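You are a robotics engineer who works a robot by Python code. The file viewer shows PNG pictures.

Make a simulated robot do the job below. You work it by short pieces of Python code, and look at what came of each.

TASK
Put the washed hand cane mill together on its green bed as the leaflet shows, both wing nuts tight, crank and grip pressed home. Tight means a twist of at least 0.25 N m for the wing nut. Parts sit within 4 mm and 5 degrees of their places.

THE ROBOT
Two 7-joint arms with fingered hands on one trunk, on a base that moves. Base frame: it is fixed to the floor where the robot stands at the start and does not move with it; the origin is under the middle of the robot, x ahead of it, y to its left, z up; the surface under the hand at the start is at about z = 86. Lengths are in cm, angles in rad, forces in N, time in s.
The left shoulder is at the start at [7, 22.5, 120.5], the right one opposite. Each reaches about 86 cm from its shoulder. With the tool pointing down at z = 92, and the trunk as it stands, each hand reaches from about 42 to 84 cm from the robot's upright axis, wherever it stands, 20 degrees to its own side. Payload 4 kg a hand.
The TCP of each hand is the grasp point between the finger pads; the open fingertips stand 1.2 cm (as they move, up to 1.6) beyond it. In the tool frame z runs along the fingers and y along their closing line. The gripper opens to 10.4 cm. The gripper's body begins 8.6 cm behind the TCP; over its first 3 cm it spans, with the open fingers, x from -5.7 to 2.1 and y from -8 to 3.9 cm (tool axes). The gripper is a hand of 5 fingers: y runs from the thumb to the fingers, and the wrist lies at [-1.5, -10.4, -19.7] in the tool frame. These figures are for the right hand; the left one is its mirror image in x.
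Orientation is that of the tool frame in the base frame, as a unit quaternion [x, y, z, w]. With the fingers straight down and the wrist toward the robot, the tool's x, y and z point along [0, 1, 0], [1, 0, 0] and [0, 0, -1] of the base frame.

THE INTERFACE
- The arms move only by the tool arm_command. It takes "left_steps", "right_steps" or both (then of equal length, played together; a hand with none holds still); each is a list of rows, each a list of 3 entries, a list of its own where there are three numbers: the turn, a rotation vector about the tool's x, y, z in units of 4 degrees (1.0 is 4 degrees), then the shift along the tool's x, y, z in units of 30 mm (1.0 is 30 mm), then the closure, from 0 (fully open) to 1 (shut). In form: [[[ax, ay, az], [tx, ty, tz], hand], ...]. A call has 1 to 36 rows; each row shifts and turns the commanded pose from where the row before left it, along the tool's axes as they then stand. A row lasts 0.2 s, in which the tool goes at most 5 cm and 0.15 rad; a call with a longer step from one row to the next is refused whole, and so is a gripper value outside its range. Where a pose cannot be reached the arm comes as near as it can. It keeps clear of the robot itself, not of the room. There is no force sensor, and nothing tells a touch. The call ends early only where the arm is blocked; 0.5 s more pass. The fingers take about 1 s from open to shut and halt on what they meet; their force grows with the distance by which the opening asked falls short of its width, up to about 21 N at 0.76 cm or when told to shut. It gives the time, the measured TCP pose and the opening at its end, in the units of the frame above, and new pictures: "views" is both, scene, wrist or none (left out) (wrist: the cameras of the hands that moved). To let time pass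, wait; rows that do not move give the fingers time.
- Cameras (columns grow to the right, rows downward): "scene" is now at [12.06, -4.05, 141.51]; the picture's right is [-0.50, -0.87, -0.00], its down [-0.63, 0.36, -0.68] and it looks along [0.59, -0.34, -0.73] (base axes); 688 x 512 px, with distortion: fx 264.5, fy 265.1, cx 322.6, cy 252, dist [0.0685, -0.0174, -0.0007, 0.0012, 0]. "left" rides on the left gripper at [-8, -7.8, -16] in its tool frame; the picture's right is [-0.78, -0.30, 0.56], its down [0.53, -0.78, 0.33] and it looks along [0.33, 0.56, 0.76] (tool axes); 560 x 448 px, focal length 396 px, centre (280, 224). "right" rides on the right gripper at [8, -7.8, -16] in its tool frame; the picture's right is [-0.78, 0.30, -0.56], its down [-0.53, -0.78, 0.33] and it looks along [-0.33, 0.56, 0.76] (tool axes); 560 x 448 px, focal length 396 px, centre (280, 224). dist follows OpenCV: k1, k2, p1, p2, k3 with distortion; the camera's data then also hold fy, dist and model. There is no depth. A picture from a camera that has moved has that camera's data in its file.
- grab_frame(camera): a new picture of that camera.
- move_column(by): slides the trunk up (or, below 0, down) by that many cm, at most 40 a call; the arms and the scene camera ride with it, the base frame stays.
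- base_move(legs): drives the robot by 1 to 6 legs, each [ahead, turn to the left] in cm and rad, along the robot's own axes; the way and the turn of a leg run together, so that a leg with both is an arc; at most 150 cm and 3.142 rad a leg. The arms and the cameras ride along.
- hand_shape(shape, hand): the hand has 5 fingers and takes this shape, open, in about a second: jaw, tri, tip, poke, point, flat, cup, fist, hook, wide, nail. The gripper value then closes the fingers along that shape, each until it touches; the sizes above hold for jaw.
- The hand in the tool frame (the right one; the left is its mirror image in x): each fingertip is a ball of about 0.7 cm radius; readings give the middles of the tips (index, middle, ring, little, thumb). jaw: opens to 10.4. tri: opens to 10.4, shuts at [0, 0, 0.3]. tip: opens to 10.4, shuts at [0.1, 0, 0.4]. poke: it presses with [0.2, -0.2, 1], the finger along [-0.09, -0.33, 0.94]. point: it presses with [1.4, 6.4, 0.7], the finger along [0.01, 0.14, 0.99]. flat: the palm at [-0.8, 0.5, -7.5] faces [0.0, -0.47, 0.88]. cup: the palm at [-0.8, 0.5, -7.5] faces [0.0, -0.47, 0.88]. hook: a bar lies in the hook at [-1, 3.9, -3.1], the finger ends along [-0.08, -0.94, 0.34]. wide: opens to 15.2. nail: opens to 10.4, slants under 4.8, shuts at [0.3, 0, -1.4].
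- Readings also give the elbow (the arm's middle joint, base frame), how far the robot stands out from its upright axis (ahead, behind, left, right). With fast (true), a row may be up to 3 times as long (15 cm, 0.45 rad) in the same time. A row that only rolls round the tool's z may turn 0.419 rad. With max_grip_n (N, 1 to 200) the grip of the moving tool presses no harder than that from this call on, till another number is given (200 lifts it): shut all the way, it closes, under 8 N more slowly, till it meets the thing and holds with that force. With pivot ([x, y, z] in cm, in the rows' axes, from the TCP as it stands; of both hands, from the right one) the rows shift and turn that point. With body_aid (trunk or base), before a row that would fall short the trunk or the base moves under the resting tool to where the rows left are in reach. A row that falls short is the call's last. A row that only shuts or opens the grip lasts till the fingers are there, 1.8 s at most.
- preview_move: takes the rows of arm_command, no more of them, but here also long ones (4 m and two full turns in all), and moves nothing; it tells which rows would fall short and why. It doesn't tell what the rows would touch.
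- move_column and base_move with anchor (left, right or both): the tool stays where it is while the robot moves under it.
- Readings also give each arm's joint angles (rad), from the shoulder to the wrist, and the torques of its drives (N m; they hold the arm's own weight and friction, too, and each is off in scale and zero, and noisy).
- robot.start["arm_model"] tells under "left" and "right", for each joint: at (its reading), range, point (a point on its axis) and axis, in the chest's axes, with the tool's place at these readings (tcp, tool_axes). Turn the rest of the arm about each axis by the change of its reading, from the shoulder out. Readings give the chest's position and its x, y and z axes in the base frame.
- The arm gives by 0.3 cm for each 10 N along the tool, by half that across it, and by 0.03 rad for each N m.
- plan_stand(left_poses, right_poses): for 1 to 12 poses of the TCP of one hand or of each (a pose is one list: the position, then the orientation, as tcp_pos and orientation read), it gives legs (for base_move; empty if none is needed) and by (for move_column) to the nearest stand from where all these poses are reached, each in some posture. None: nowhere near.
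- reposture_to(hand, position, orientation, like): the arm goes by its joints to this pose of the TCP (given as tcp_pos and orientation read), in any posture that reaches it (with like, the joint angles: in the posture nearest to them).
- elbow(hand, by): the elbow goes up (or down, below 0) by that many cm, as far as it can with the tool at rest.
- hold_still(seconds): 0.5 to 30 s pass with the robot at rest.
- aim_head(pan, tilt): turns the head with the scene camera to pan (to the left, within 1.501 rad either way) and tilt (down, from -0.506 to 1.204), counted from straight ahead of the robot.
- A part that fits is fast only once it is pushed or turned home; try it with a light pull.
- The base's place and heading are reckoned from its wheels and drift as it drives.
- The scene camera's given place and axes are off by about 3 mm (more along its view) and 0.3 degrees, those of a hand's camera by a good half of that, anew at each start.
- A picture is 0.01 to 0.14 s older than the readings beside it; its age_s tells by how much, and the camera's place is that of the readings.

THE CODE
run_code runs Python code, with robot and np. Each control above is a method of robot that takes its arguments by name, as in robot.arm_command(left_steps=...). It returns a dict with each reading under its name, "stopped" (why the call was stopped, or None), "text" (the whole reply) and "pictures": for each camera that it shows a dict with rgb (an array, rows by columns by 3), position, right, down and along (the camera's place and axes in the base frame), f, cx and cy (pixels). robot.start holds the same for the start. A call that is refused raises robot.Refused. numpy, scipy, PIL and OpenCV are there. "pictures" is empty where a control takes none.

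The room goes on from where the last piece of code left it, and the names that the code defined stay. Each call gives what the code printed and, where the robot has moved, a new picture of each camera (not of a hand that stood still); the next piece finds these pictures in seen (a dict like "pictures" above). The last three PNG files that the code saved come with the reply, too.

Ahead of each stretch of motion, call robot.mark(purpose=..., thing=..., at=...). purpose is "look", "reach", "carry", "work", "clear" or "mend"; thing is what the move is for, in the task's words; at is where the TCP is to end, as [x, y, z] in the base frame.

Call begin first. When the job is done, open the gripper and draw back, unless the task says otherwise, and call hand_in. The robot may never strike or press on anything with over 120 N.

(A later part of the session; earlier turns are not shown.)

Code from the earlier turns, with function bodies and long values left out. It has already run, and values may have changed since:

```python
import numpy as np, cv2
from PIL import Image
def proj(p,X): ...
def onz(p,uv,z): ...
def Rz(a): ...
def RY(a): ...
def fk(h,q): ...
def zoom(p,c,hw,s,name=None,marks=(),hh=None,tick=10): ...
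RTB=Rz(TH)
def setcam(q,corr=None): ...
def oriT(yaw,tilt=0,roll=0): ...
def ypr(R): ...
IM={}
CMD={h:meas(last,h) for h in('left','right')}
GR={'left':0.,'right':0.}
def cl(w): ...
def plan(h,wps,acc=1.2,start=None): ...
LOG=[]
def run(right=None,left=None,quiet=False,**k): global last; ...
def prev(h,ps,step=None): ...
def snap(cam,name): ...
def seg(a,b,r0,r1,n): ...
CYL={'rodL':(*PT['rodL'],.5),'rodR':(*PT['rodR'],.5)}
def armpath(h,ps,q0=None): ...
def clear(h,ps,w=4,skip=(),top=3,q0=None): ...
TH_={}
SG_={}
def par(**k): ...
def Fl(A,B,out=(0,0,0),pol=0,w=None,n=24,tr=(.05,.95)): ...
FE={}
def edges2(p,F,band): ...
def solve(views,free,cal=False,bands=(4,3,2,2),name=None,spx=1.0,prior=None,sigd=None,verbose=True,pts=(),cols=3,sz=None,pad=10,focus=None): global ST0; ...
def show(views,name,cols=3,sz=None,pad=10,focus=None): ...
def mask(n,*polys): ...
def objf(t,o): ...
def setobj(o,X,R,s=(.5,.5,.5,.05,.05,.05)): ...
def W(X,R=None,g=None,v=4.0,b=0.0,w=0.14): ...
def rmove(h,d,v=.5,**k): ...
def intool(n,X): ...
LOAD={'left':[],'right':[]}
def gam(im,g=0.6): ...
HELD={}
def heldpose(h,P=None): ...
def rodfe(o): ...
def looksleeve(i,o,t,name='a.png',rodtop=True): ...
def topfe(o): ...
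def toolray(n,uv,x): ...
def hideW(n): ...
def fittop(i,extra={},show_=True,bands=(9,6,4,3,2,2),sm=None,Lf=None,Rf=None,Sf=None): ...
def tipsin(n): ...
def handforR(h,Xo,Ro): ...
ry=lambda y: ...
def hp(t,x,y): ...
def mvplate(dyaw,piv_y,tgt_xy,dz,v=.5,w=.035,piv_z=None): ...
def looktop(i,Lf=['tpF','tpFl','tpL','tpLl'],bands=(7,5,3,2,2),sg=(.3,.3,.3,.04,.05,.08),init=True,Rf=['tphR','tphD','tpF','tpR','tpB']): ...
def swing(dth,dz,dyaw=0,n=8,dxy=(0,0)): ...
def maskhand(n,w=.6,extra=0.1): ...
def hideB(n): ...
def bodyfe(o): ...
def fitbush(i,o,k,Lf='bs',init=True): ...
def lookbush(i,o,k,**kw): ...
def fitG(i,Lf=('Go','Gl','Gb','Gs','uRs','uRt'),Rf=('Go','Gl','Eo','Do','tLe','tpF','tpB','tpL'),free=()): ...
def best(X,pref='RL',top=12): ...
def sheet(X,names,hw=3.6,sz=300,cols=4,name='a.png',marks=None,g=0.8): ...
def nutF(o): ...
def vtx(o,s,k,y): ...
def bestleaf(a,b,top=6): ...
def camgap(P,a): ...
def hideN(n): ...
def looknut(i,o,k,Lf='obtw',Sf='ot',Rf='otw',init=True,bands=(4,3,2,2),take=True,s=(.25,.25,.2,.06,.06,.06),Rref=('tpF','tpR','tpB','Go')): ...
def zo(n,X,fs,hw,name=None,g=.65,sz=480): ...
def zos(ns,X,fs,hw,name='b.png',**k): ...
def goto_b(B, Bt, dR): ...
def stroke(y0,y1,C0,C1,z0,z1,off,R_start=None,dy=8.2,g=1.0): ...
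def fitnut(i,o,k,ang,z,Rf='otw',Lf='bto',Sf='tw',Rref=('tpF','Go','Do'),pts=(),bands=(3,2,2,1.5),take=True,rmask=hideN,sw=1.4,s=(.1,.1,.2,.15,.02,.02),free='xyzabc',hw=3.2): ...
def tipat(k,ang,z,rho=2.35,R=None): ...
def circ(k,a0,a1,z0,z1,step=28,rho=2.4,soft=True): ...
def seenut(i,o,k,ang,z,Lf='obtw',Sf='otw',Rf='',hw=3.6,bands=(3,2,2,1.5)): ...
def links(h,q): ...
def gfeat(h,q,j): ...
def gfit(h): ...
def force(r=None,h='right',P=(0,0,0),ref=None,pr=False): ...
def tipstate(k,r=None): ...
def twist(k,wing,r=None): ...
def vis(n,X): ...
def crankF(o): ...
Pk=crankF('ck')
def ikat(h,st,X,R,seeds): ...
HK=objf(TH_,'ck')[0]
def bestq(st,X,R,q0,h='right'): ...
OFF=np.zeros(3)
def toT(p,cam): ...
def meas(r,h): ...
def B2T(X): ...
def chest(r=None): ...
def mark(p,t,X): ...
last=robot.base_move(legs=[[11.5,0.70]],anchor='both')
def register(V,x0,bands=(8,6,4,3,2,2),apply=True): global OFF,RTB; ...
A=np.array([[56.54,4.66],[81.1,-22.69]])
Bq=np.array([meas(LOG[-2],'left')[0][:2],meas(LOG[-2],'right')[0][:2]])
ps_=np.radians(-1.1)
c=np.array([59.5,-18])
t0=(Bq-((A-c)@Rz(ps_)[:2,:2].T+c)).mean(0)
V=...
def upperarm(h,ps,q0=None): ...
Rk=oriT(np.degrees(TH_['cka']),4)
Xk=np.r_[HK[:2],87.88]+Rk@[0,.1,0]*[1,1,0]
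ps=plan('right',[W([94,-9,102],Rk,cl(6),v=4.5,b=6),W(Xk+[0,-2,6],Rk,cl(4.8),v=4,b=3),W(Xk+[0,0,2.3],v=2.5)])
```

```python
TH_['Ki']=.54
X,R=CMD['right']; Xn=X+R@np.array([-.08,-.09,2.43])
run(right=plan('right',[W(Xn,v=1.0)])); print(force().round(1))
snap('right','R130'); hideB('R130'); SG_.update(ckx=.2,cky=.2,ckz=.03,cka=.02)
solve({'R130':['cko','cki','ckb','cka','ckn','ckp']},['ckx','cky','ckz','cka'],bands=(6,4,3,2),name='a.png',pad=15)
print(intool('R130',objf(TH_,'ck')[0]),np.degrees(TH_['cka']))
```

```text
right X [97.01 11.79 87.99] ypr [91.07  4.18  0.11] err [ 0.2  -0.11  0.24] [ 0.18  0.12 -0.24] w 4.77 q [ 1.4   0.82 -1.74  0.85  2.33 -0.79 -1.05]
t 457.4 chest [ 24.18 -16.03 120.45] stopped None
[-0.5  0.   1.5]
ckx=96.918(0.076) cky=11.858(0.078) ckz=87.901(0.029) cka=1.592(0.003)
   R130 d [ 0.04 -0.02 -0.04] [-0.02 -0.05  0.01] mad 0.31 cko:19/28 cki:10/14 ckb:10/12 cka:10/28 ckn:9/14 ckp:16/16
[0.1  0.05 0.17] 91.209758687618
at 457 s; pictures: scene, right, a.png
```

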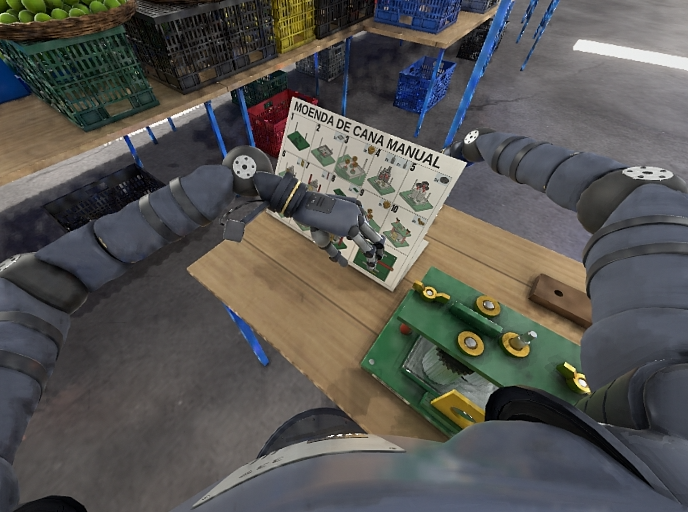

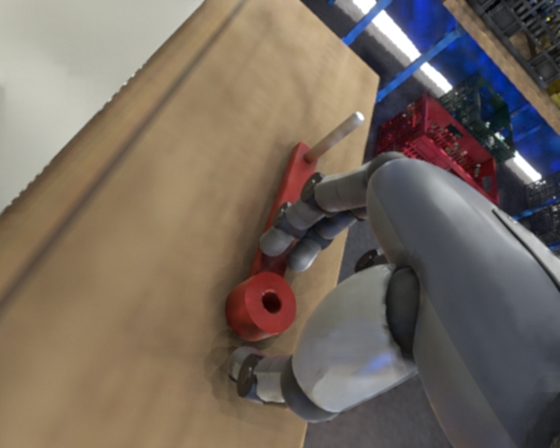

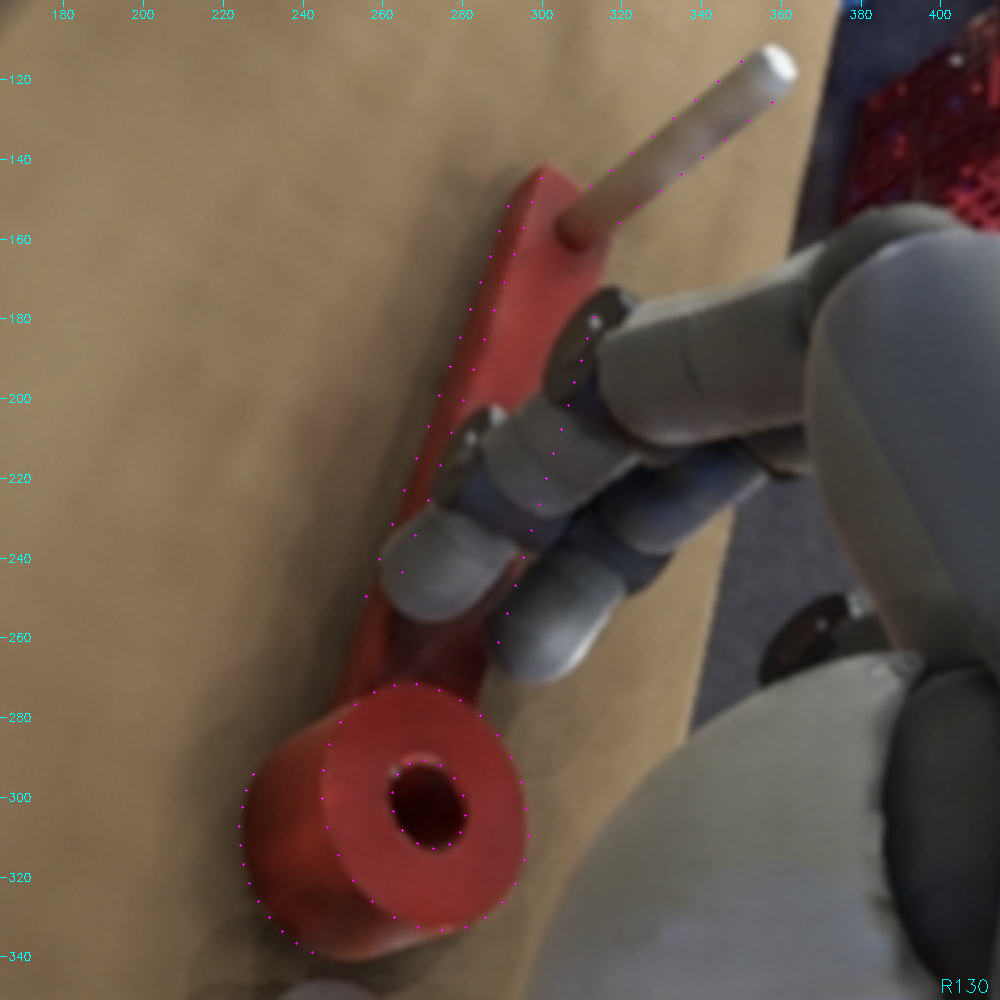

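```python
X,R=CMD['right']; Xn=X+R@[.04,.05,0]-[0,0,.12]
run(right=[(Xn,R,GR['right']),(Xn,R,1.0),(Xn,R,1.0)],max_grip_n=200); print(last['right_fingertips'],force().round(1))
Xt,Rt=meas(last,'right'); Xo,Ro=objf(TH_,'ck'); HELD['right']=(Rt.T@(Xo-Xt),Rt.T@Ro)
mark('carry','crank',[59.45,-20.62,107.2])
rmove('right',[0,0,2.0],v=.8); print(last['right_fingertips'],force().round(1))
def hideK(n): mask(n,[(244,258),(258,238),(262,222),(300,183),(385,150),(560,255),(560,448),(435,448),(410,378),(320,412),(245,378),(238,355),(232,335),(245,320),(275,325),(292,334),(297,303),(312,287),(296,296),(285,280),(277,274),(250,276)])
snap('right','R131'); hideK('R131'); setobj('ck',*heldpose('right'),s=(.2,.2,.15,.05,.08,.05))
solve({'R131':['cko','cki','ckb','cka','ckn','ckp']},['ck'+a for a in 'xyzabc'],bands=(8,6,4,3,2),name='a.png',pad=15)
print(intool('R131',objf(TH_,'ck')[0]),np.degrees([TH_['ck'+a] for a in 'abc']))
```

```text
right X [96.93 12.08 88.24] ypr [90.95  4.68 -0.02] err [0.16 0.14 0.61] [ 0.68 -0.   -0.38] w 2.8 q [ 1.39  0.82 -1.74  0.84  2.33 -0.78 -1.05]
t 458.9 chest [ 24.14 -16.02 120.44] stopped None
[[0.92, 2.06, 0.51], [-0.91, 1.84, 0.42], [-2.49, -0.63, -5.5], [-3.61, -0.78, -6.2], [0.0, -2.64, 0.34]] [0.6 2.3 5.5]
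right X [97.01 11.76 89.76] ypr [91.07  4.18  0.11] err [ 0.25 -0.19  0.13] [ 0.18  0.12 -0.24] w 1.69 q [ 1.43  0.84 -1.75  0.88  2.29 -0.8  -1.  ]
t 460.1 chest [ 24.32 -16.04 120.42] stopped None
[[0.75, 1.19, 0.35], [-1.01, 1.21, 0.41], [-2.43, -0.74, -6.1], [-3.66, -0.81, -6.63], [-0.03, -2.5, 0.22]] [ 0.1 -0.5 -1.7]
ckx=97.086(0.081) cky=11.461(0.083) ckz=89.313(0.098) cka=1.591(0.004) ckb=0.065(0.009) ckc=0.057(0.010)
   R131 d [ 0.01 -0.02 -0.02] [-0.01 -0.01  0.  ] mad 0.20 cko:11/28 cki:9/14 ckb:11/12 cka:12/28 ckn:8/14 ckp:16/16
[-0.08 -0.35  0.45] [91.16  3.73  3.24]
at 460 s; pictures: scene, right, a.png
```

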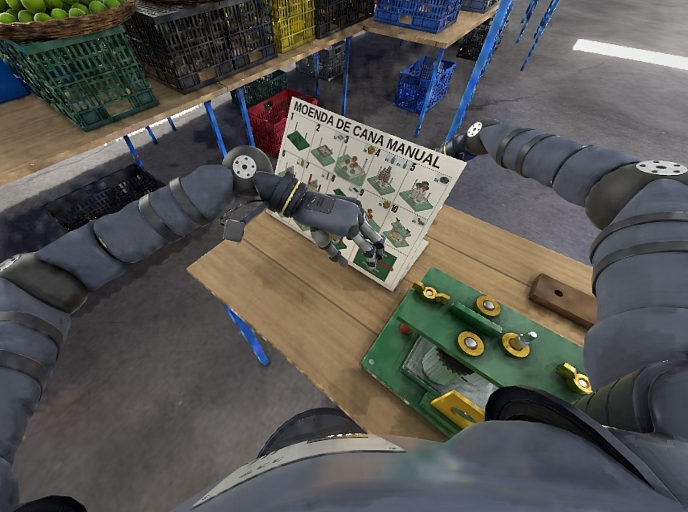

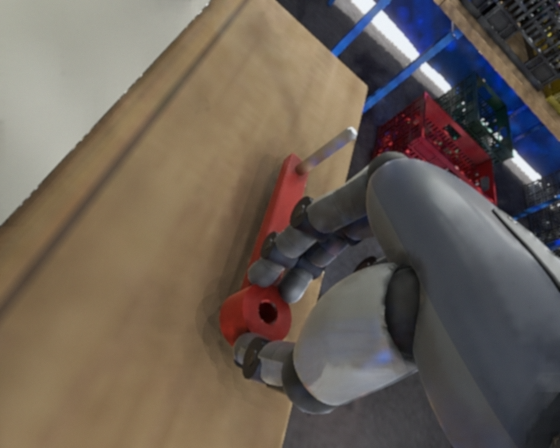

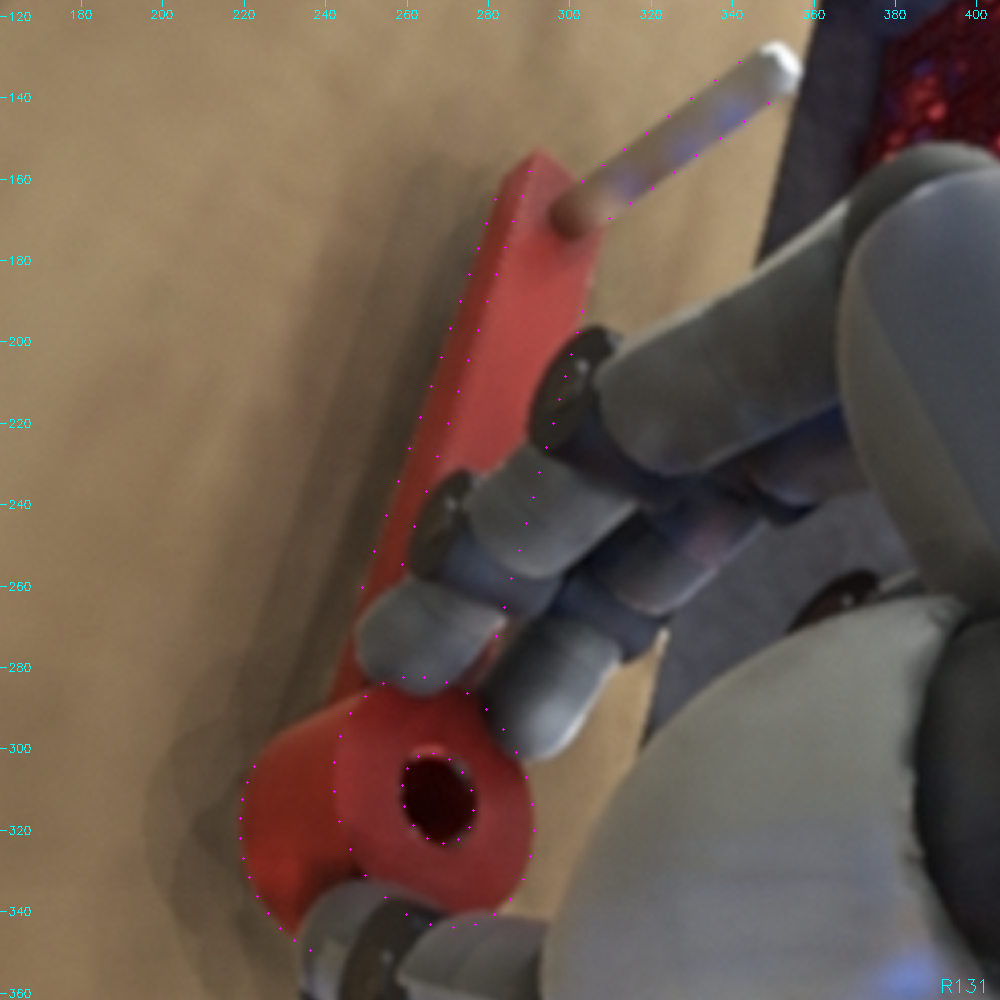

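```python
last=robot.hold_still(seconds=1.5); print(last['right_fingertips'],last['right_grip_width'],force().round(1),last['clock'])
snap('right','R132'); hideK('R132')
solve({'R132':['cko','cki','ckb','cka','ckn','ckp']},['ck'+a for a in 'xyzabc'],bands=(4,3,2))
print(intool('R132',objf(TH_,'ck')[0]),np.degrees([TH_['ck'+a] for a in 'abc']))
Image.fromarray(np.hstack([zoom(gam(IM[n]['rgb'],.7),(272,300),55,4.3) for n in ['R131','R132','R103']])).save('a.png')
```

```text
[[0.75, 1.19, 0.35], [-0.86, 1.21, 0.47], [-2.47, -0.37, -6.53], [-3.74, -0.64, -7.06], [-0.03, -2.5, 0.22]] 1.57 [ 0.2  0.2 -2.3] 461.6
ckx=97.065(0.080) cky=11.502(0.082) ckz=89.288(0.096) cka=1.580(0.005) ckb=0.056(0.013) ckc=0.061(0.013)
   R132 d [ 0.    0.   -0.01] [ 0. -0.  0.] mad 0.38 cko:12/28 cki:9/14 ckb:11/12 cka:3/28 ckn:2/14 ckp:3/16
[-0.07 -0.32  0.45] [90.51  3.22  3.49]
at 462 s; pictures: scene, a.png
```

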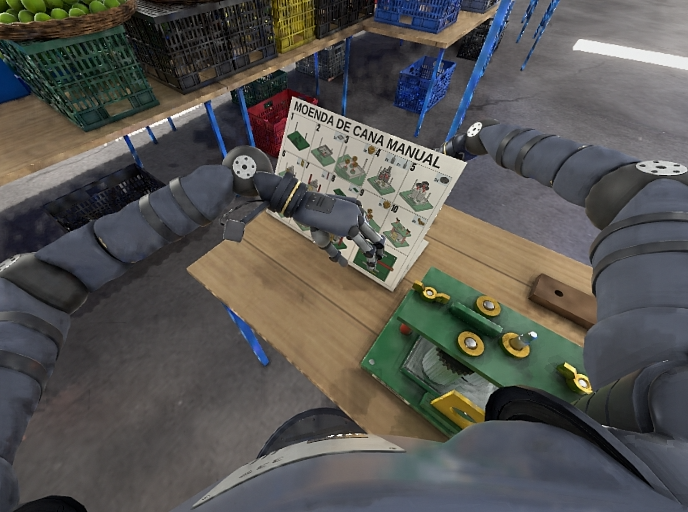

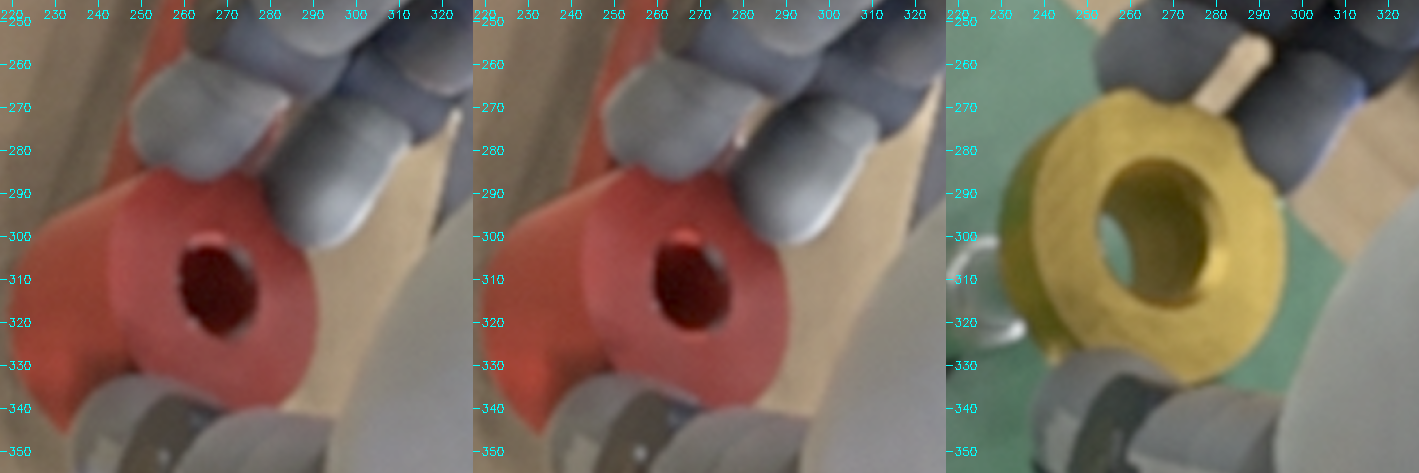

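```python
snap('right','R133'); hideK('R133')
Image.fromarray(np.hstack([zoom(gam(IM[n]['rgb'],.7),(310,170),55,4.3) for n in ['R131','R132','R133']])).save('a.png')
setobj('ck',*objf(TH_,'ck'),s=(.2,.2,.15,.05,.08,.05))
solve({'R133':['cko','cki','ckb','cka','ckn','ckp']},['ck'+a for a in 'xyzabc'],bands=(10,8,6,4,3,2),name='b.png')
print(intool('R133',objf(TH_,'ck')[0]),np.degrees([TH_['ck'+a] for a in 'abc']))
```

```text
ckx=97.069(0.080) cky=11.518(0.081) ckz=89.275(0.094) cka=1.616(0.004) ckb=0.065(0.008) ckc=0.072(0.010)
   R133 d [ 0. -0. -0.] [ 0. -0. -0.] mad 0.19 cko:12/28 cki:9/14 ckb:12/12 cka:12/28 ckn:6/14 ckp:16/16
[-0.08 -0.31  0.47] [92.6   3.74  4.15]
at 462 s; pictures: a.png, b.png
```

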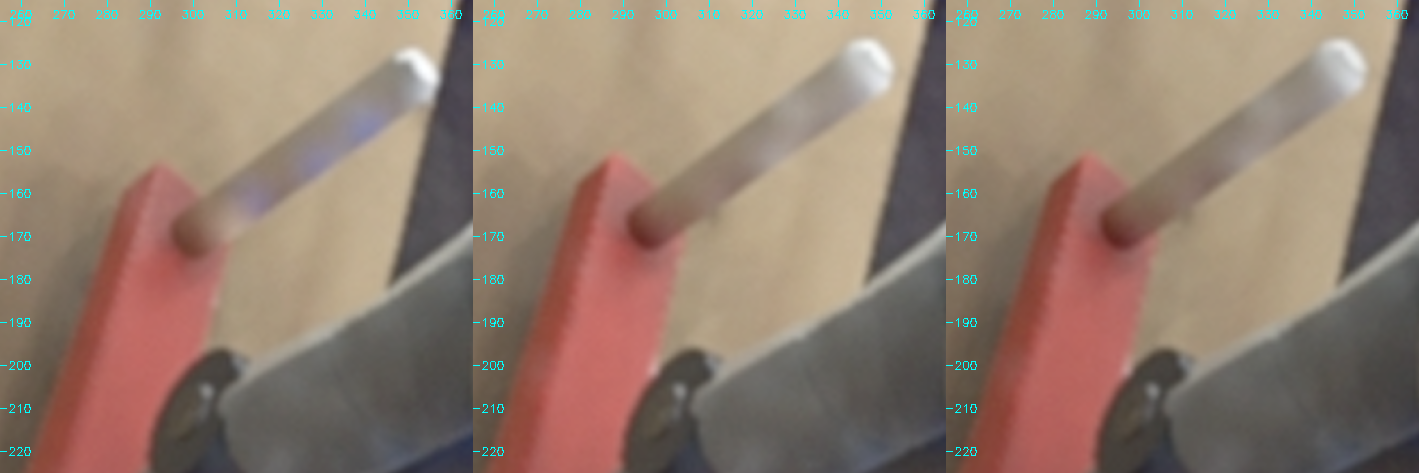

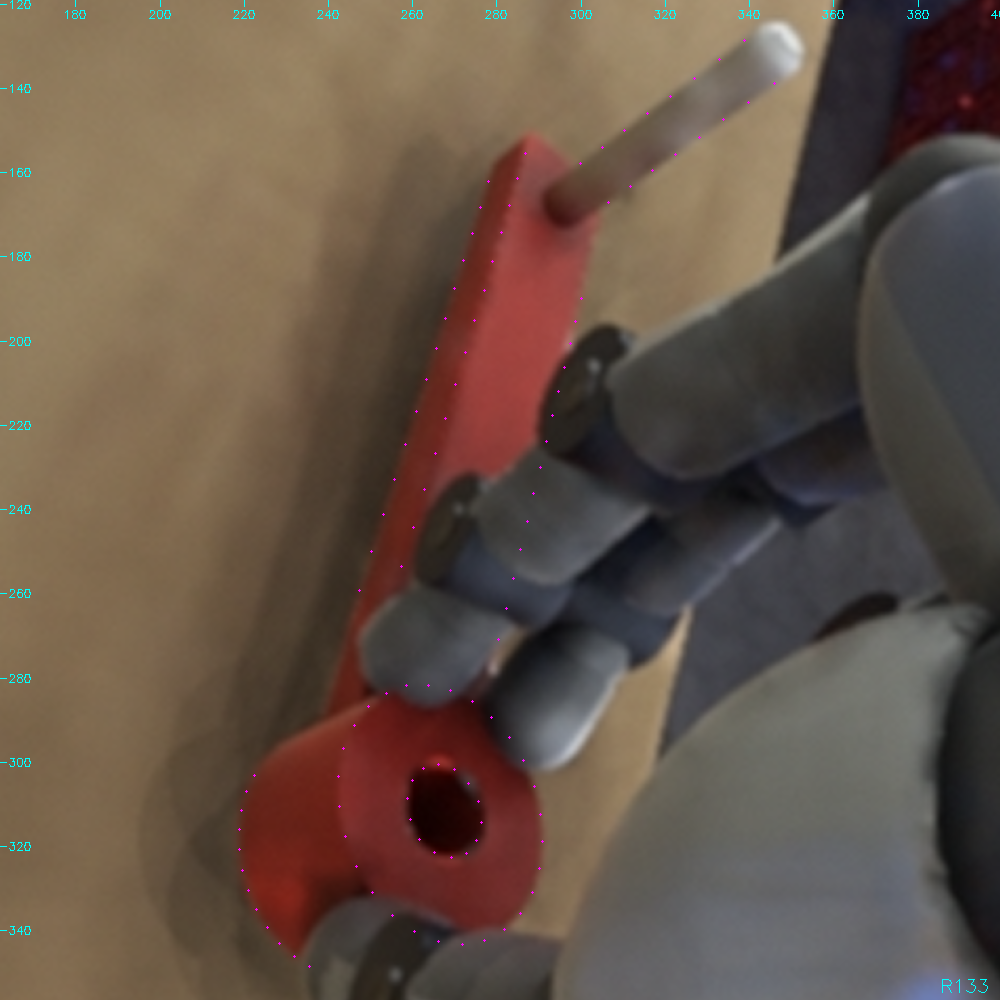

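```python
Xt,Rt=meas(last,'right'); Xo,Ro=objf(TH_,'ck'); HELD['right']=(Rt.T@(Xo-Xt),Rt.T@Ro)
def crankload():
    r,Q=HELD['right']; L=[(*(r+Q@[0,0,-1]),1.8)]+[(*(r+Q@[x,0,-1.5]),1.0) for x in (3,5,7,9,11,12)]+[(*(r+Q@[11.45,0,z]),.5) for z in (0,1.5,3.5)]; LOAD['right']=[tuple(map(float,l)) for l in L]
crankload(); X,R=CMD['right']
ps=plan('right',[W(X+[0,-1.5,1.6],v=1.0,b=1),W([94.5,-12,91.6],oriT(86,7),v=2.5)],acc=.5); print(clear('right',ps,1.8,top=3),upperarm('right',ps))
run(right=ps); print(last['right_fingertips'],force().round(1))
snap('right','R134'); hideK('R134'); setobj('ck',*heldpose('right'),s=(.2,.2,.15,.05,.08,.05))
solve({'R134':['cko','cki','ckb','cka','ckn','ckp']},['ck'+a for a in 'xyzabc'],bands=(10,8,6,4,3,2),name='a.png',pad=15)
print(intool('R134',objf(TH_,'ck')[0]),np.degrees([TH_['ck'+a] for a in 'abc']))
```

```text
([('strut0_0', (3.2, 3, [8, -8, -17])), ('strut0_4', (3.7, 0, [8, -8, -17])), ('strut1_0', (4.3, 0, [8, -8, -17]))], 'IK ok', [1.45, 1.55, -1.78, 1.47, 2.32, -0.76, -1.13], 'elbow', [73.0, -44.0, 120.0]) [6.0, 6.3, 6.6, 7.0, 7.4, 7.8, 8.3, 8.8, 8.9, 9.0, 9.2, 9.3, 9.4, 9.4]
right X [ 94.68 -12.05  91.64] ypr [86.24  6.95  0.01] err [ 0.18 -0.05  0.04] [-0.05  0.01  0.24] w 1.56 q [ 1.4   1.54 -1.73  1.46  2.33 -0.76 -1.14]
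t 464.9 chest [ 24.33 -16.1  120.73] stopped None
[[0.81, 1.09, 0.39], [-0.96, 1.27, 0.33], [-2.47, -0.37, -6.53], [-3.74, -0.64, -7.06], [-0.25, -2.4, 0.31]] [ 0.1 -0.9 -1.3]
ckx=94.923(0.082) cky=-12.315(0.083) ckz=91.040(0.095) cka=1.567(0.004) ckb=0.030(0.008) ckc=0.103(0.010)
   R134 d [-0.   -0.02 -0.02] [-0.01  0.   -0.  ] mad 0.24 cko:14/28 cki:8/14 ckb:11/12 cka:13/28 ckn:6/14 ckp:13/16
[-0.29 -0.33  0.59] [89.8   1.74  5.88]
at 465 s; pictures: scene, right, a.png
```

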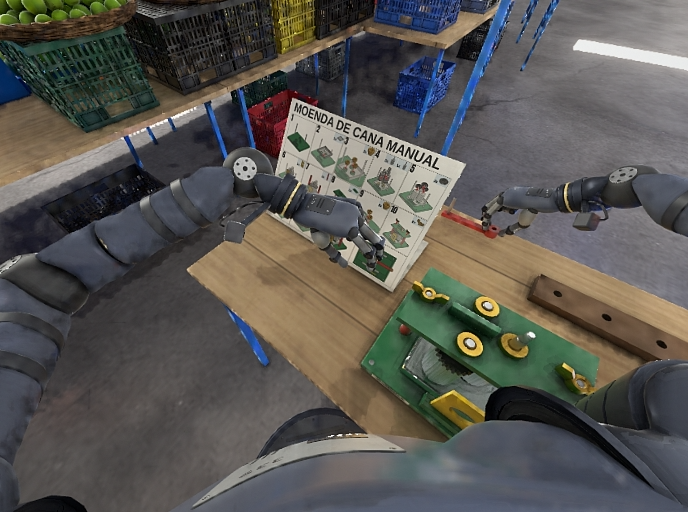

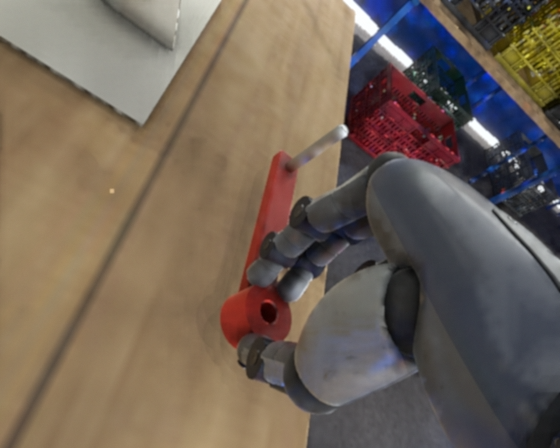

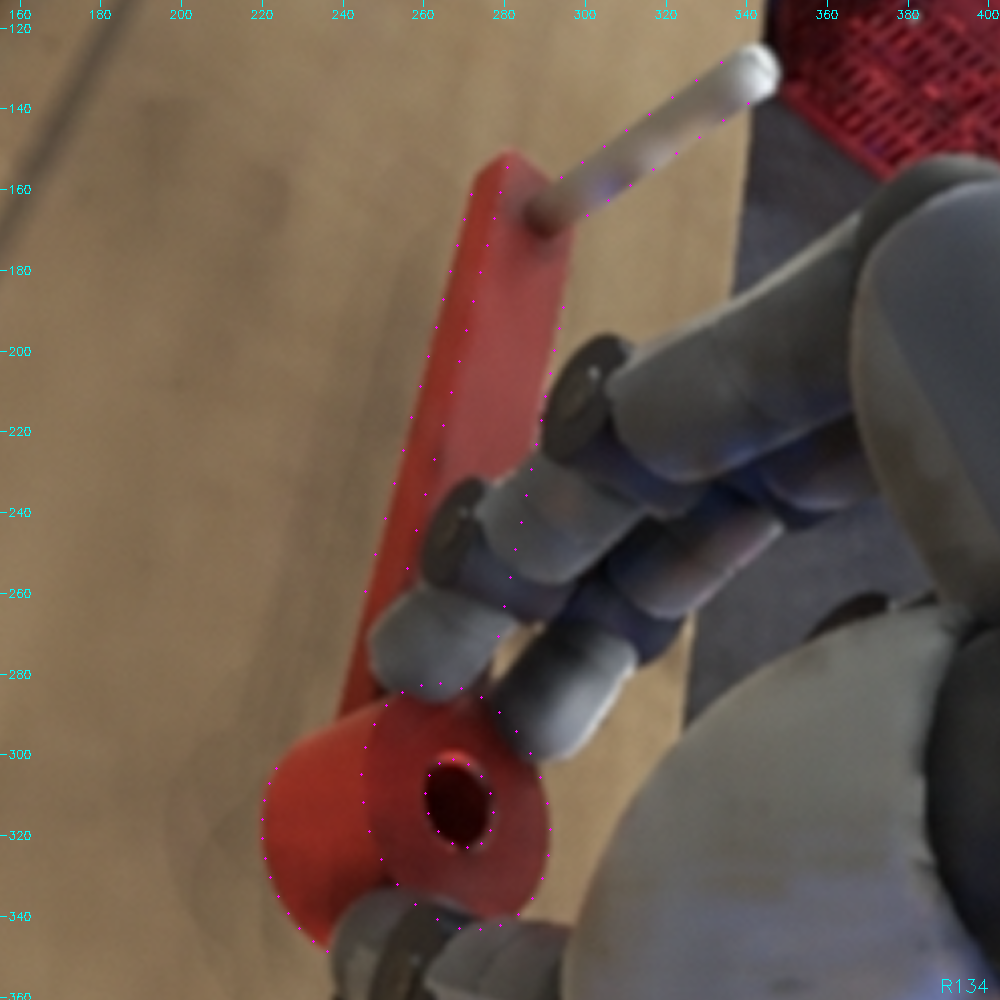

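```python
par(rku=(84.2,.4),rkz=(88.3,.3),rka=(0,.02),rkw=(6.8,.4),rkv=(-25.5,.4))
def rk(t,x,y,z): return np.array([t['rku'],t['rkv'],0])+Rz(t['rka'])@np.array([x,y,z])
FE['rkF']=lambda t,p:Fl(rk(t,0,0,t['rkz']),rk(t,0,-22,t['rkz']),n=24)
FE['rkB']=lambda t,p:Fl(rk(t,t['rkw'],0,t['rkz']),rk(t,t['rkw'],-22,t['rkz']),n=24)
FE['rkE']=lambda t,p:Fl(rk(t,0,0,t['rkz']),rk(t,t['rkw'],0,t['rkz']),n=12)
FE['rkG']=lambda t,p:Fl(rk(t,0,0,85.9),rk(t,0,-22,85.9),n=24)
F_=['rkF','rkB','rkE','rkG']
solve({'R106':F_,'R117':F_,'S127':F_+['tpF','tpL','sFL','sFR'],'R112':['rkF','rkB','rkG'],'R96':F_},['rku','rkz','rka','rkw','rkv'],bands=(6,4,3,2),name='a.png',focus=F_)
```

```text
rku=83.978(0.056) rkz=88.062(0.023) rka=0.010(0.002) rkw=6.980(0.037) rkv=-25.385(0.076)
   R106 d [-0.02 -0.03 -0.01] [-0.04  0.    0.01] mad 0.08 rkF:11/24 rkB:10/24 rkE:12/12 rkG:10/24
   R117 d [0.02 0.02 0.  ] [ 0.04 -0.04 -0.01] mad 0.09 rkF:6/24 rkB:24/24 rkE:11/12 rkG:5/24
   S127 d [-0.01  0.03 -0.01] [-0.02  0.01  0.04] mad 0.19 rkF:24/24 rkB:24/24 rkE:9/12 rkG:21/24 tpF:29/30 tpL:18/20 sFL:20/20 sFR:20/20
   R112 d [-0.01 -0.05 -0.02] [-0.07  0.03 -0.04] mad 0.27 rkF:24/24 rkB:1/24 rkG:13/24
   R96 d [-0.   -0.02 -0.01] [-0.05 -0.02  0.01] mad 0.08 rkF:20/24 rkB:23/24 rkE:5/12 rkG:23/24
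at 465 s; pictures: a.png
```

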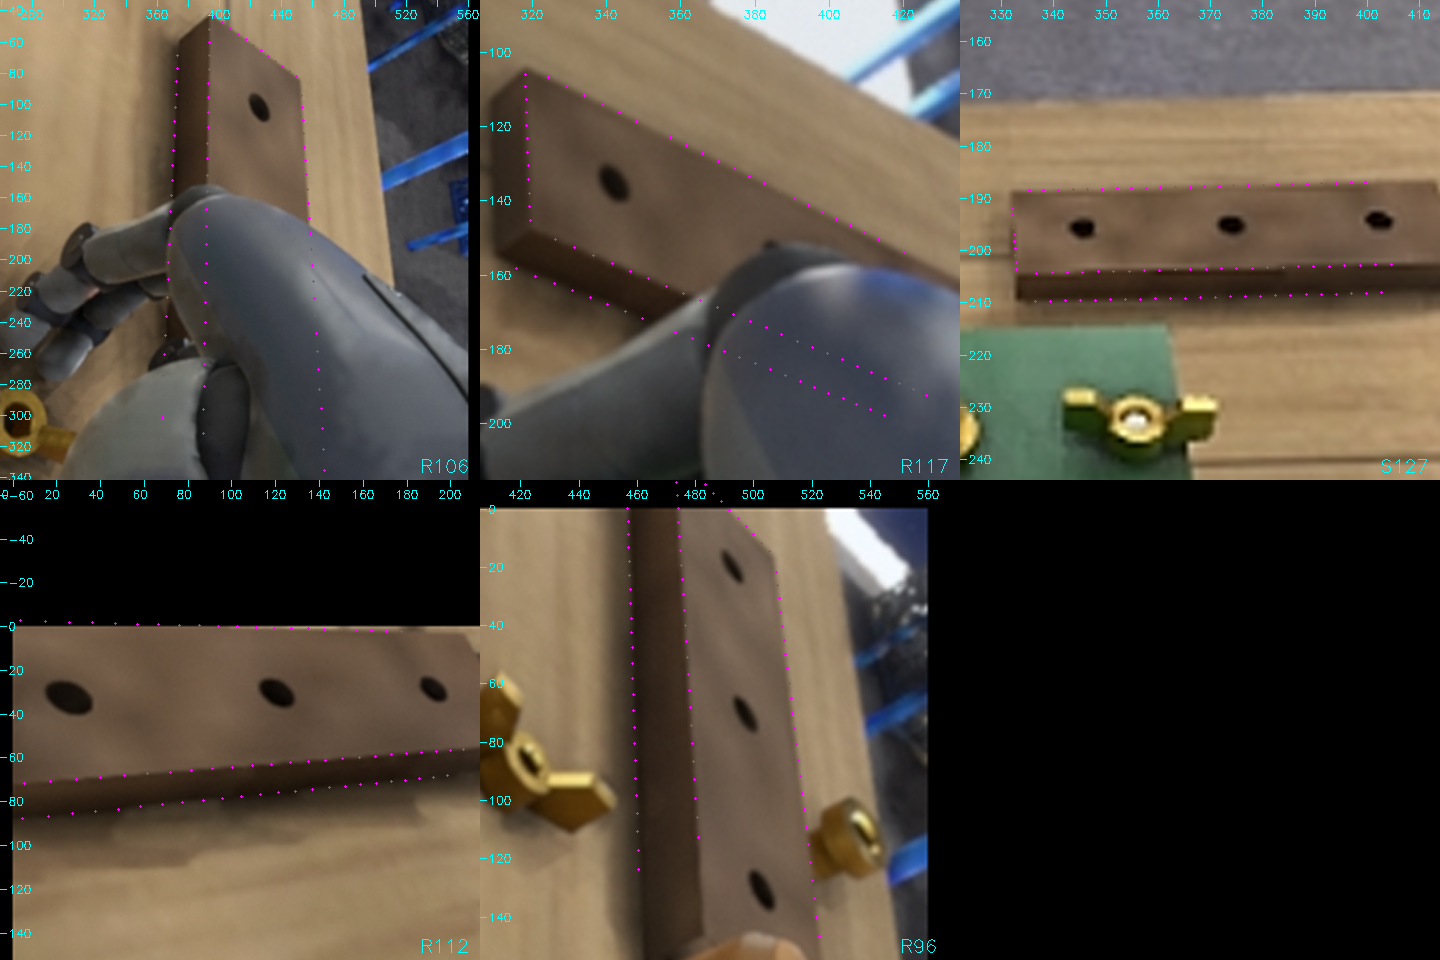

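```python
Xt,Rt=meas(last,'right'); Xo,Ro=objf(TH_,'ck'); HELD['right']=(Rt.T@(Xo-Xt),Rt.T@Ro); crankload()
def leanpose(phi,v,along=10.0):
    du=along*np.cos(np.radians(phi)); s=np.arcsin(2.16/(du+1.5)); Rc=RY(-s)@Rz(np.radians(phi))
    B=np.array([84.08-du*np.cos(s),v,85.9+1.5*np.sin(s)]); return B+Rc[:,2]*2.0,Rc
X,R=CMD['right']
for phi,v in [(20,-40),(30,-39),(40,-38)]:
    Xc,Rc=leanpose(phi,v); Rh=Rc@HELD['right'][1].T; Xh=Xc-Rh@HELD['right'][0]
    ps=plan('right',[W([88,-24,93.5],oriT(72,11),v=3,b=5),W(Xh+[0,0,3],Rh,v=3,b=2),W(Xh+[0,0,.5],v=1)],acc=.6)
    print(phi,Xh,ypr(Rh),clear('right',ps,1.8,top=3),min(upperarm('right',ps))); prev('right',ps)
    print('   lowest load',min((p[0]+p[1]@np.array(l[:3]))[2]-(1.0 if l[3]>1.5 else .5) for p in ps[:-4] for l in LOAD['right']))
```

```text
20 [ 74.48 -39.63  88.75] [18.24 19.9  -9.43] ([('nutR', (-0.6, 14, [8, -8, -17])), ('top2_0', (0.2, 14, [8, -8, -17])), ('top1_0', (0.4, 15, [8, -8, -17]))], 'IK ok', [1.16, 2.49, -2.36, 2.39, 2.24, 0.68, -0.96], 'elbow', [47.0, -57.0, 130.0]) 9.8
right 18 rows: ['every row is in reach']
   lowest load 88.8120281347078
30 [ 75.13 -38.61  88.75] [ 28.83  19.85 -11.78] ([('nutR', (0.9, 13, [8, -8, -17])), ('top2_0', (1.5, 13, [8, -8, -17])), ('top1_0', (1.6, 13, [8, -8, -17]))], 'IK ok', [1.2, 2.52, -2.33, 2.34, 2.09, 0.51, -0.96], 'elbow', [46.0, -57.0, 129.0]) 9.8
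right 17 rows: ['every row is in reach']
   lowest load 88.81500412574671
40 [ 76.02 -37.6   88.76] [ 39.52  19.71 -14.56] ([('nutR', (2.3, 11, [8, -8, -17])), ('top2_0', (2.9, 12, [8, -8, -17])), ('top3_0', (2.9, 10, [8, -8, -17]))], 'IK ok', [1.23, 2.52, -2.29, 2.29, 1.84, 0.38, -0.83], 'elbow', [46.0, -57.0, 128.0]) 9.8
right 16 rows: ['every row is in reach']
   lowest load 88.82161050819987
at 465 s; pictures: scene
```

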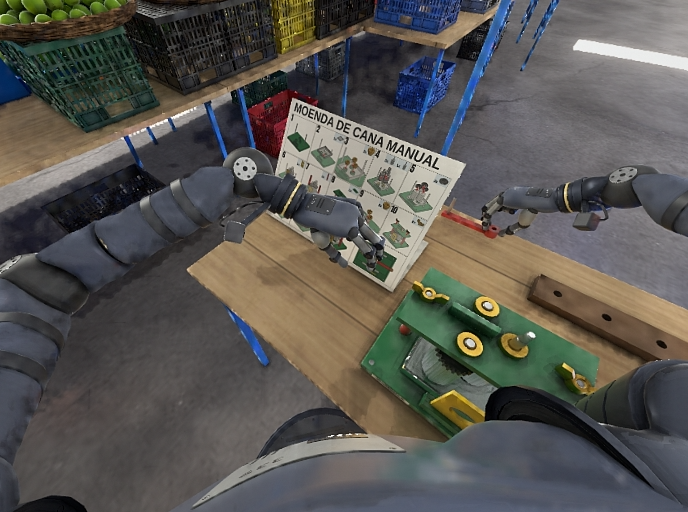

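```python
Xc,Rc=leanpose(40,-40.5); Rh=Rc@HELD['right'][1].T; yp=ypr(Rh); Rh=oriT(yp[0],yp[1],yp[2]+4); Xh=Xc-Rh@HELD['right'][0]
ps=plan('right',[W([88.5,-25,93.8],oriT(72,11),v=3.2,b=5),W(Xh+[0,0,3],Rh,v=3.2,b=2),W(Xh+[0,0,.45],v=1)],acc=.6)
print(clear('right',ps,1.8,top=4)); prev('right',ps)
mark('mend','crank (lean it on the rack to grip it anew)',Xh)
run(right=ps); print(last['right_fingertips'],force().round(1))
snap('right','R135'); hideK('R135'); setobj('ck',*heldpose('right'),s=(.2,.2,.15,.06,.08,.08))
solve({'R135':['cko','cki','ckb','cka','ckn','ckp','rkF','rkB','rkE']},['ck'+a for a in 'xyzabc'],bands=(12,10,8,6,4,3,2),name='a.png',pad=15)
print(intool('R135',objf(TH_,'ck')[0]),np.degrees([TH_['ck'+a] for a in 'abc']))
Xo,Ro=objf(TH_,'ck'); print('hub low',(Xo+Ro@[-1.5,0,-2])[2]-85.9,[(Pk(TH_,x,y,-2)-[84.08,0,88.06]).round(2) for x,y in [(9,-.87),(10,0),(11,.87),(12.5,0)]])
```

```text
([('nutR', (5.4, 11, [8, -8, -17])), ('top4_0', (5.5, 9, [8, -8, -17])), ('top3_0', (5.8, 10, [8, -8, -17])), ('top2_0', (6.2, 11, [8, -8, -17]))], 'IK FAILS at 11', [1.19, 2.53, -2.27, 2.19, 1.37, 0.35, -0.29], 'elbow', [45.0, -57.0, 129.0])
right 17 rows: ['every row is in reach']
right X [ 76.14 -40.06  89.15] ypr [ 39.72  20.04 -10.52] err [ 0.1   0.07 -0.08] [ 0.24 -0.23  0.22] w 0.01 q [-0.78 -0.02  1.36  2.18  1.43 -1.05 -0.94]
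t 471.7 chest [ 24.21 -16.13 120.53] stopped None
[[0.87, 0.23, 0.47], [-1.03, 0.08, 0.3], [-2.5, -0.46, -6.59], [-3.74, -0.64, -7.06], [-0.02, -0.23, 0.07]] [ 1.9 -1.   2. ]
ckx=76.454(0.138) cky=-40.220(0.048) ckz=88.670(0.094) cka=0.682(0.017) ckb=-0.034(0.025) ckc=-0.186(0.027)
   R135 d [ 0.01  0.05 -0.  ] [ 0.05 -0.02 -0.01] mad 0.34 cko:4/28 cki:6/14 ckb:0/12 cka:2/28 ckn:2/14 ckp:1/16 rkF:10/24 rkB:8/24 rkE:11/12
[-0.18  0.02  0.55] [ 39.06  -1.93 -10.63]
hub low 0.7547281841787026 [array([  0.18, -35.46,  -0.89]), array([  0.42, -34.17,  -1.02]), array([  0.66, -32.87,  -1.14]), array([  2.36, -32.59,  -0.93])]
at 472 s; pictures: scene, right, a.png
```

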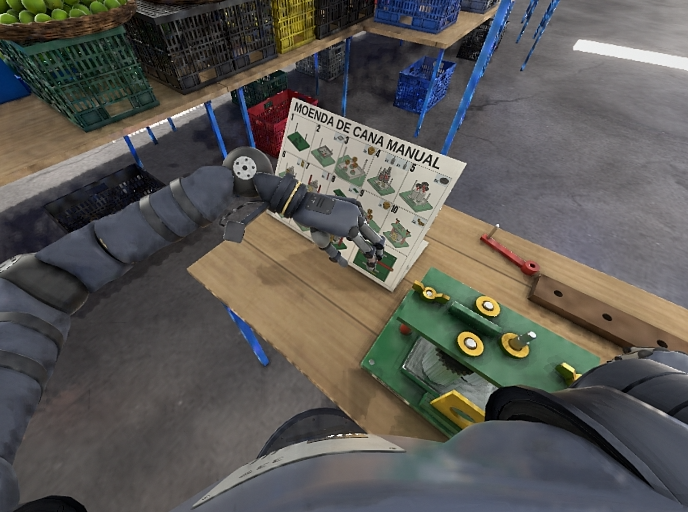

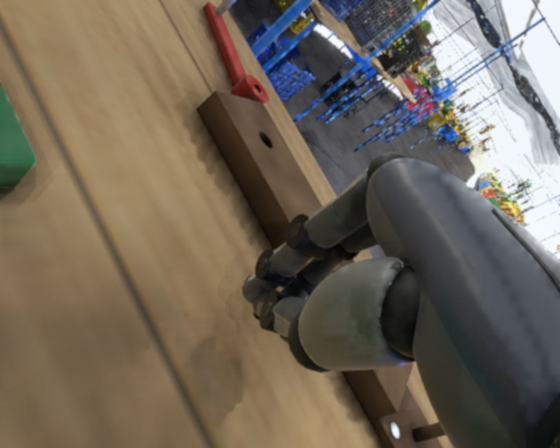

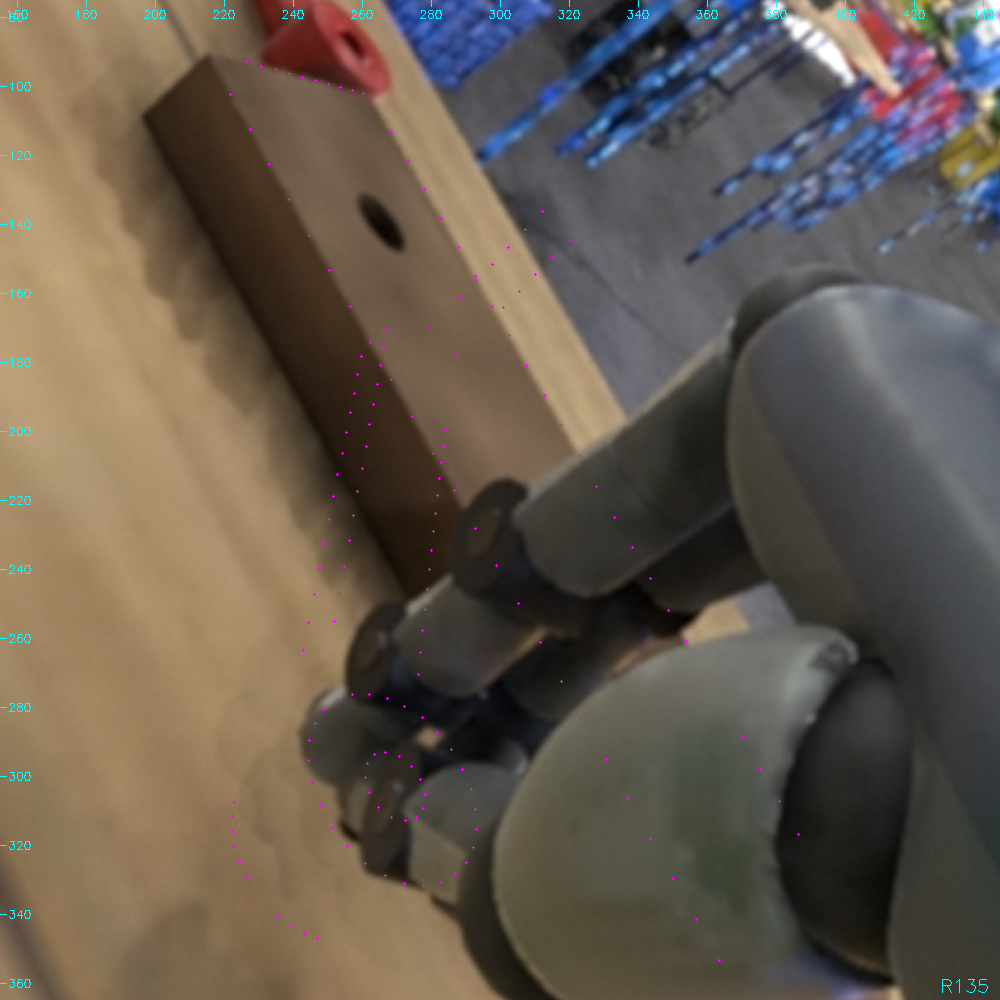

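```python
print(last['text']); LOAD['right']=[]
print('elbow',B2T(last['right_elbow']), (fk('right',np.array(last['right_joint angles']))[2]@chest()[1].T+chest()[0]).round(1))
snap('scene','S135'); IM['R135'].pop('mask',None)
h0=onz(IM['S135'],(531,266),87.92); e0=onz(IM['S135'],(485,237),86.85); print(h0,e0,onz(IM['R135'],(257,87),87.92))
setobj('ck',h0,Rz(np.arctan2(*(e0-h0)[1::-1])),s=(.5,.5,.05,.1,.01,.01))
solve({'S135':['cko','cki','cka','ckp','Eo','Do','Go','tpB','tpL','rkE','rkF'],'R135':['cko','cki','cka','ckn','rkF','rkE','rkG']},['ck'+a for a in 'xyzabc'],bands=(8,6,4,3,2),name='a.png',focus=['cko','cka','ckp'])
print(np.degrees([TH_['ck'+a] for a in 'abc']))
```

```text
clock: 471.7
left_tcp_pos: [53.67, -18.87, 104.12]
left_orientation: [0.97, -0.027, -0.008, 0.243]
left_grip_width: 3.55
left_shape: tri
left_fingertips: [[-0.87, 2.69, 0.37], [0.79, 2.71, 0.4], [2.42, -0.72, -5.65], [3.59, -0.71, -6.24], [-0.05, -2.68, 0.31]]
left_joint angles: [1.192, 0.34, -1.225, 1.733, 2.101, -1.045, -0.939]
left_joint torques: [10.29, -0.48, 9.74, 3.92, 0.54, 0.91, 0.03]
left_elbow: [34.02, 20.38, 109.61]
right_tcp_pos: [53.99, -67.17, 89.15]
right_orientation: [0.599, 0.777, 0.085, 0.176]
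right_grip_width: 0.01
right_shape: tri
right_fingertips: [[0.87, 0.23, 0.47], [-1.03, 0.08, 0.3], [-2.5, -0.46, -6.59], [-3.74, -0.64, -7.06], [-0.02, -0.23, 0.07]]
right_joint angles: [-0.78, -0.016, 1.361, 2.18, 1.429, -1.049, -0.941]
right_joint torques: [-6.99, 4.64, 4.89, 4.81, 0.55, 0.73, 0.05]
right_elbow: [12.28, -53.31, 96.81]
right joints allow a turn about the tool's z of: [0.524, -3.142]
trunk travel left (down, up): [-70.0, 24.0]
robot x, y, heading: [15.73, -24.64, 0.467]
stands out: [53.3, 27.0, 38.5, 59.6]
chest position: [15.63, -24.77, 120.53]
chest axes: [[0.8918, 0.4523, -0.0001], [-0.4523, 0.8918, 0.0001], [0.0001, 0.0, 1.0]]
head pan, tilt: [-0.192, 0.918]
elbow [ 32.33 -43.69  96.81] [[ 40.6 -20.7 120.5]
 [ 45.9 -25.2 120.5]
 [ 41.3 -30.5 113.5]
 [ 32.3 -43.7  96.8]
 [ 41.9 -46.4  98.2]
 [ 62.  -49.1 104. ]
 [ 66.  -46.8 101.1]]
[ 91.9  -23.33  87.92] [ 95.6  -12.2   86.85] [ 92.14 -23.3   87.92]
ckx=92.090(0.080) cky=-23.458(0.045) ckz=87.931(0.033) cka=1.254(0.014) ckb=0.003(0.008) ckc=0.000(0.008)
   S135 d [ 0.03  0.04 -0.04] [0.04 0.09 0.05] mad 0.21 cko:23/28 cki:14/14 cka:25/28 ckp:15/16 Eo:40/40 Do:40/40 Go:36/40 tpB:29/30 tpL:14/20 rkE:10/12 rkF:20/24
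   R135 d [0.02 0.04 0.01] [ 0.06 -0.02 -0.  ] mad 0.22 cko:25/28 cki:11/14 cka:26/28 ckn:10/14 rkF:12/24 rkE:11/12 rkG:13/24
[71.84  0.19  0.02]
at 472 s; pictures: a.png
```

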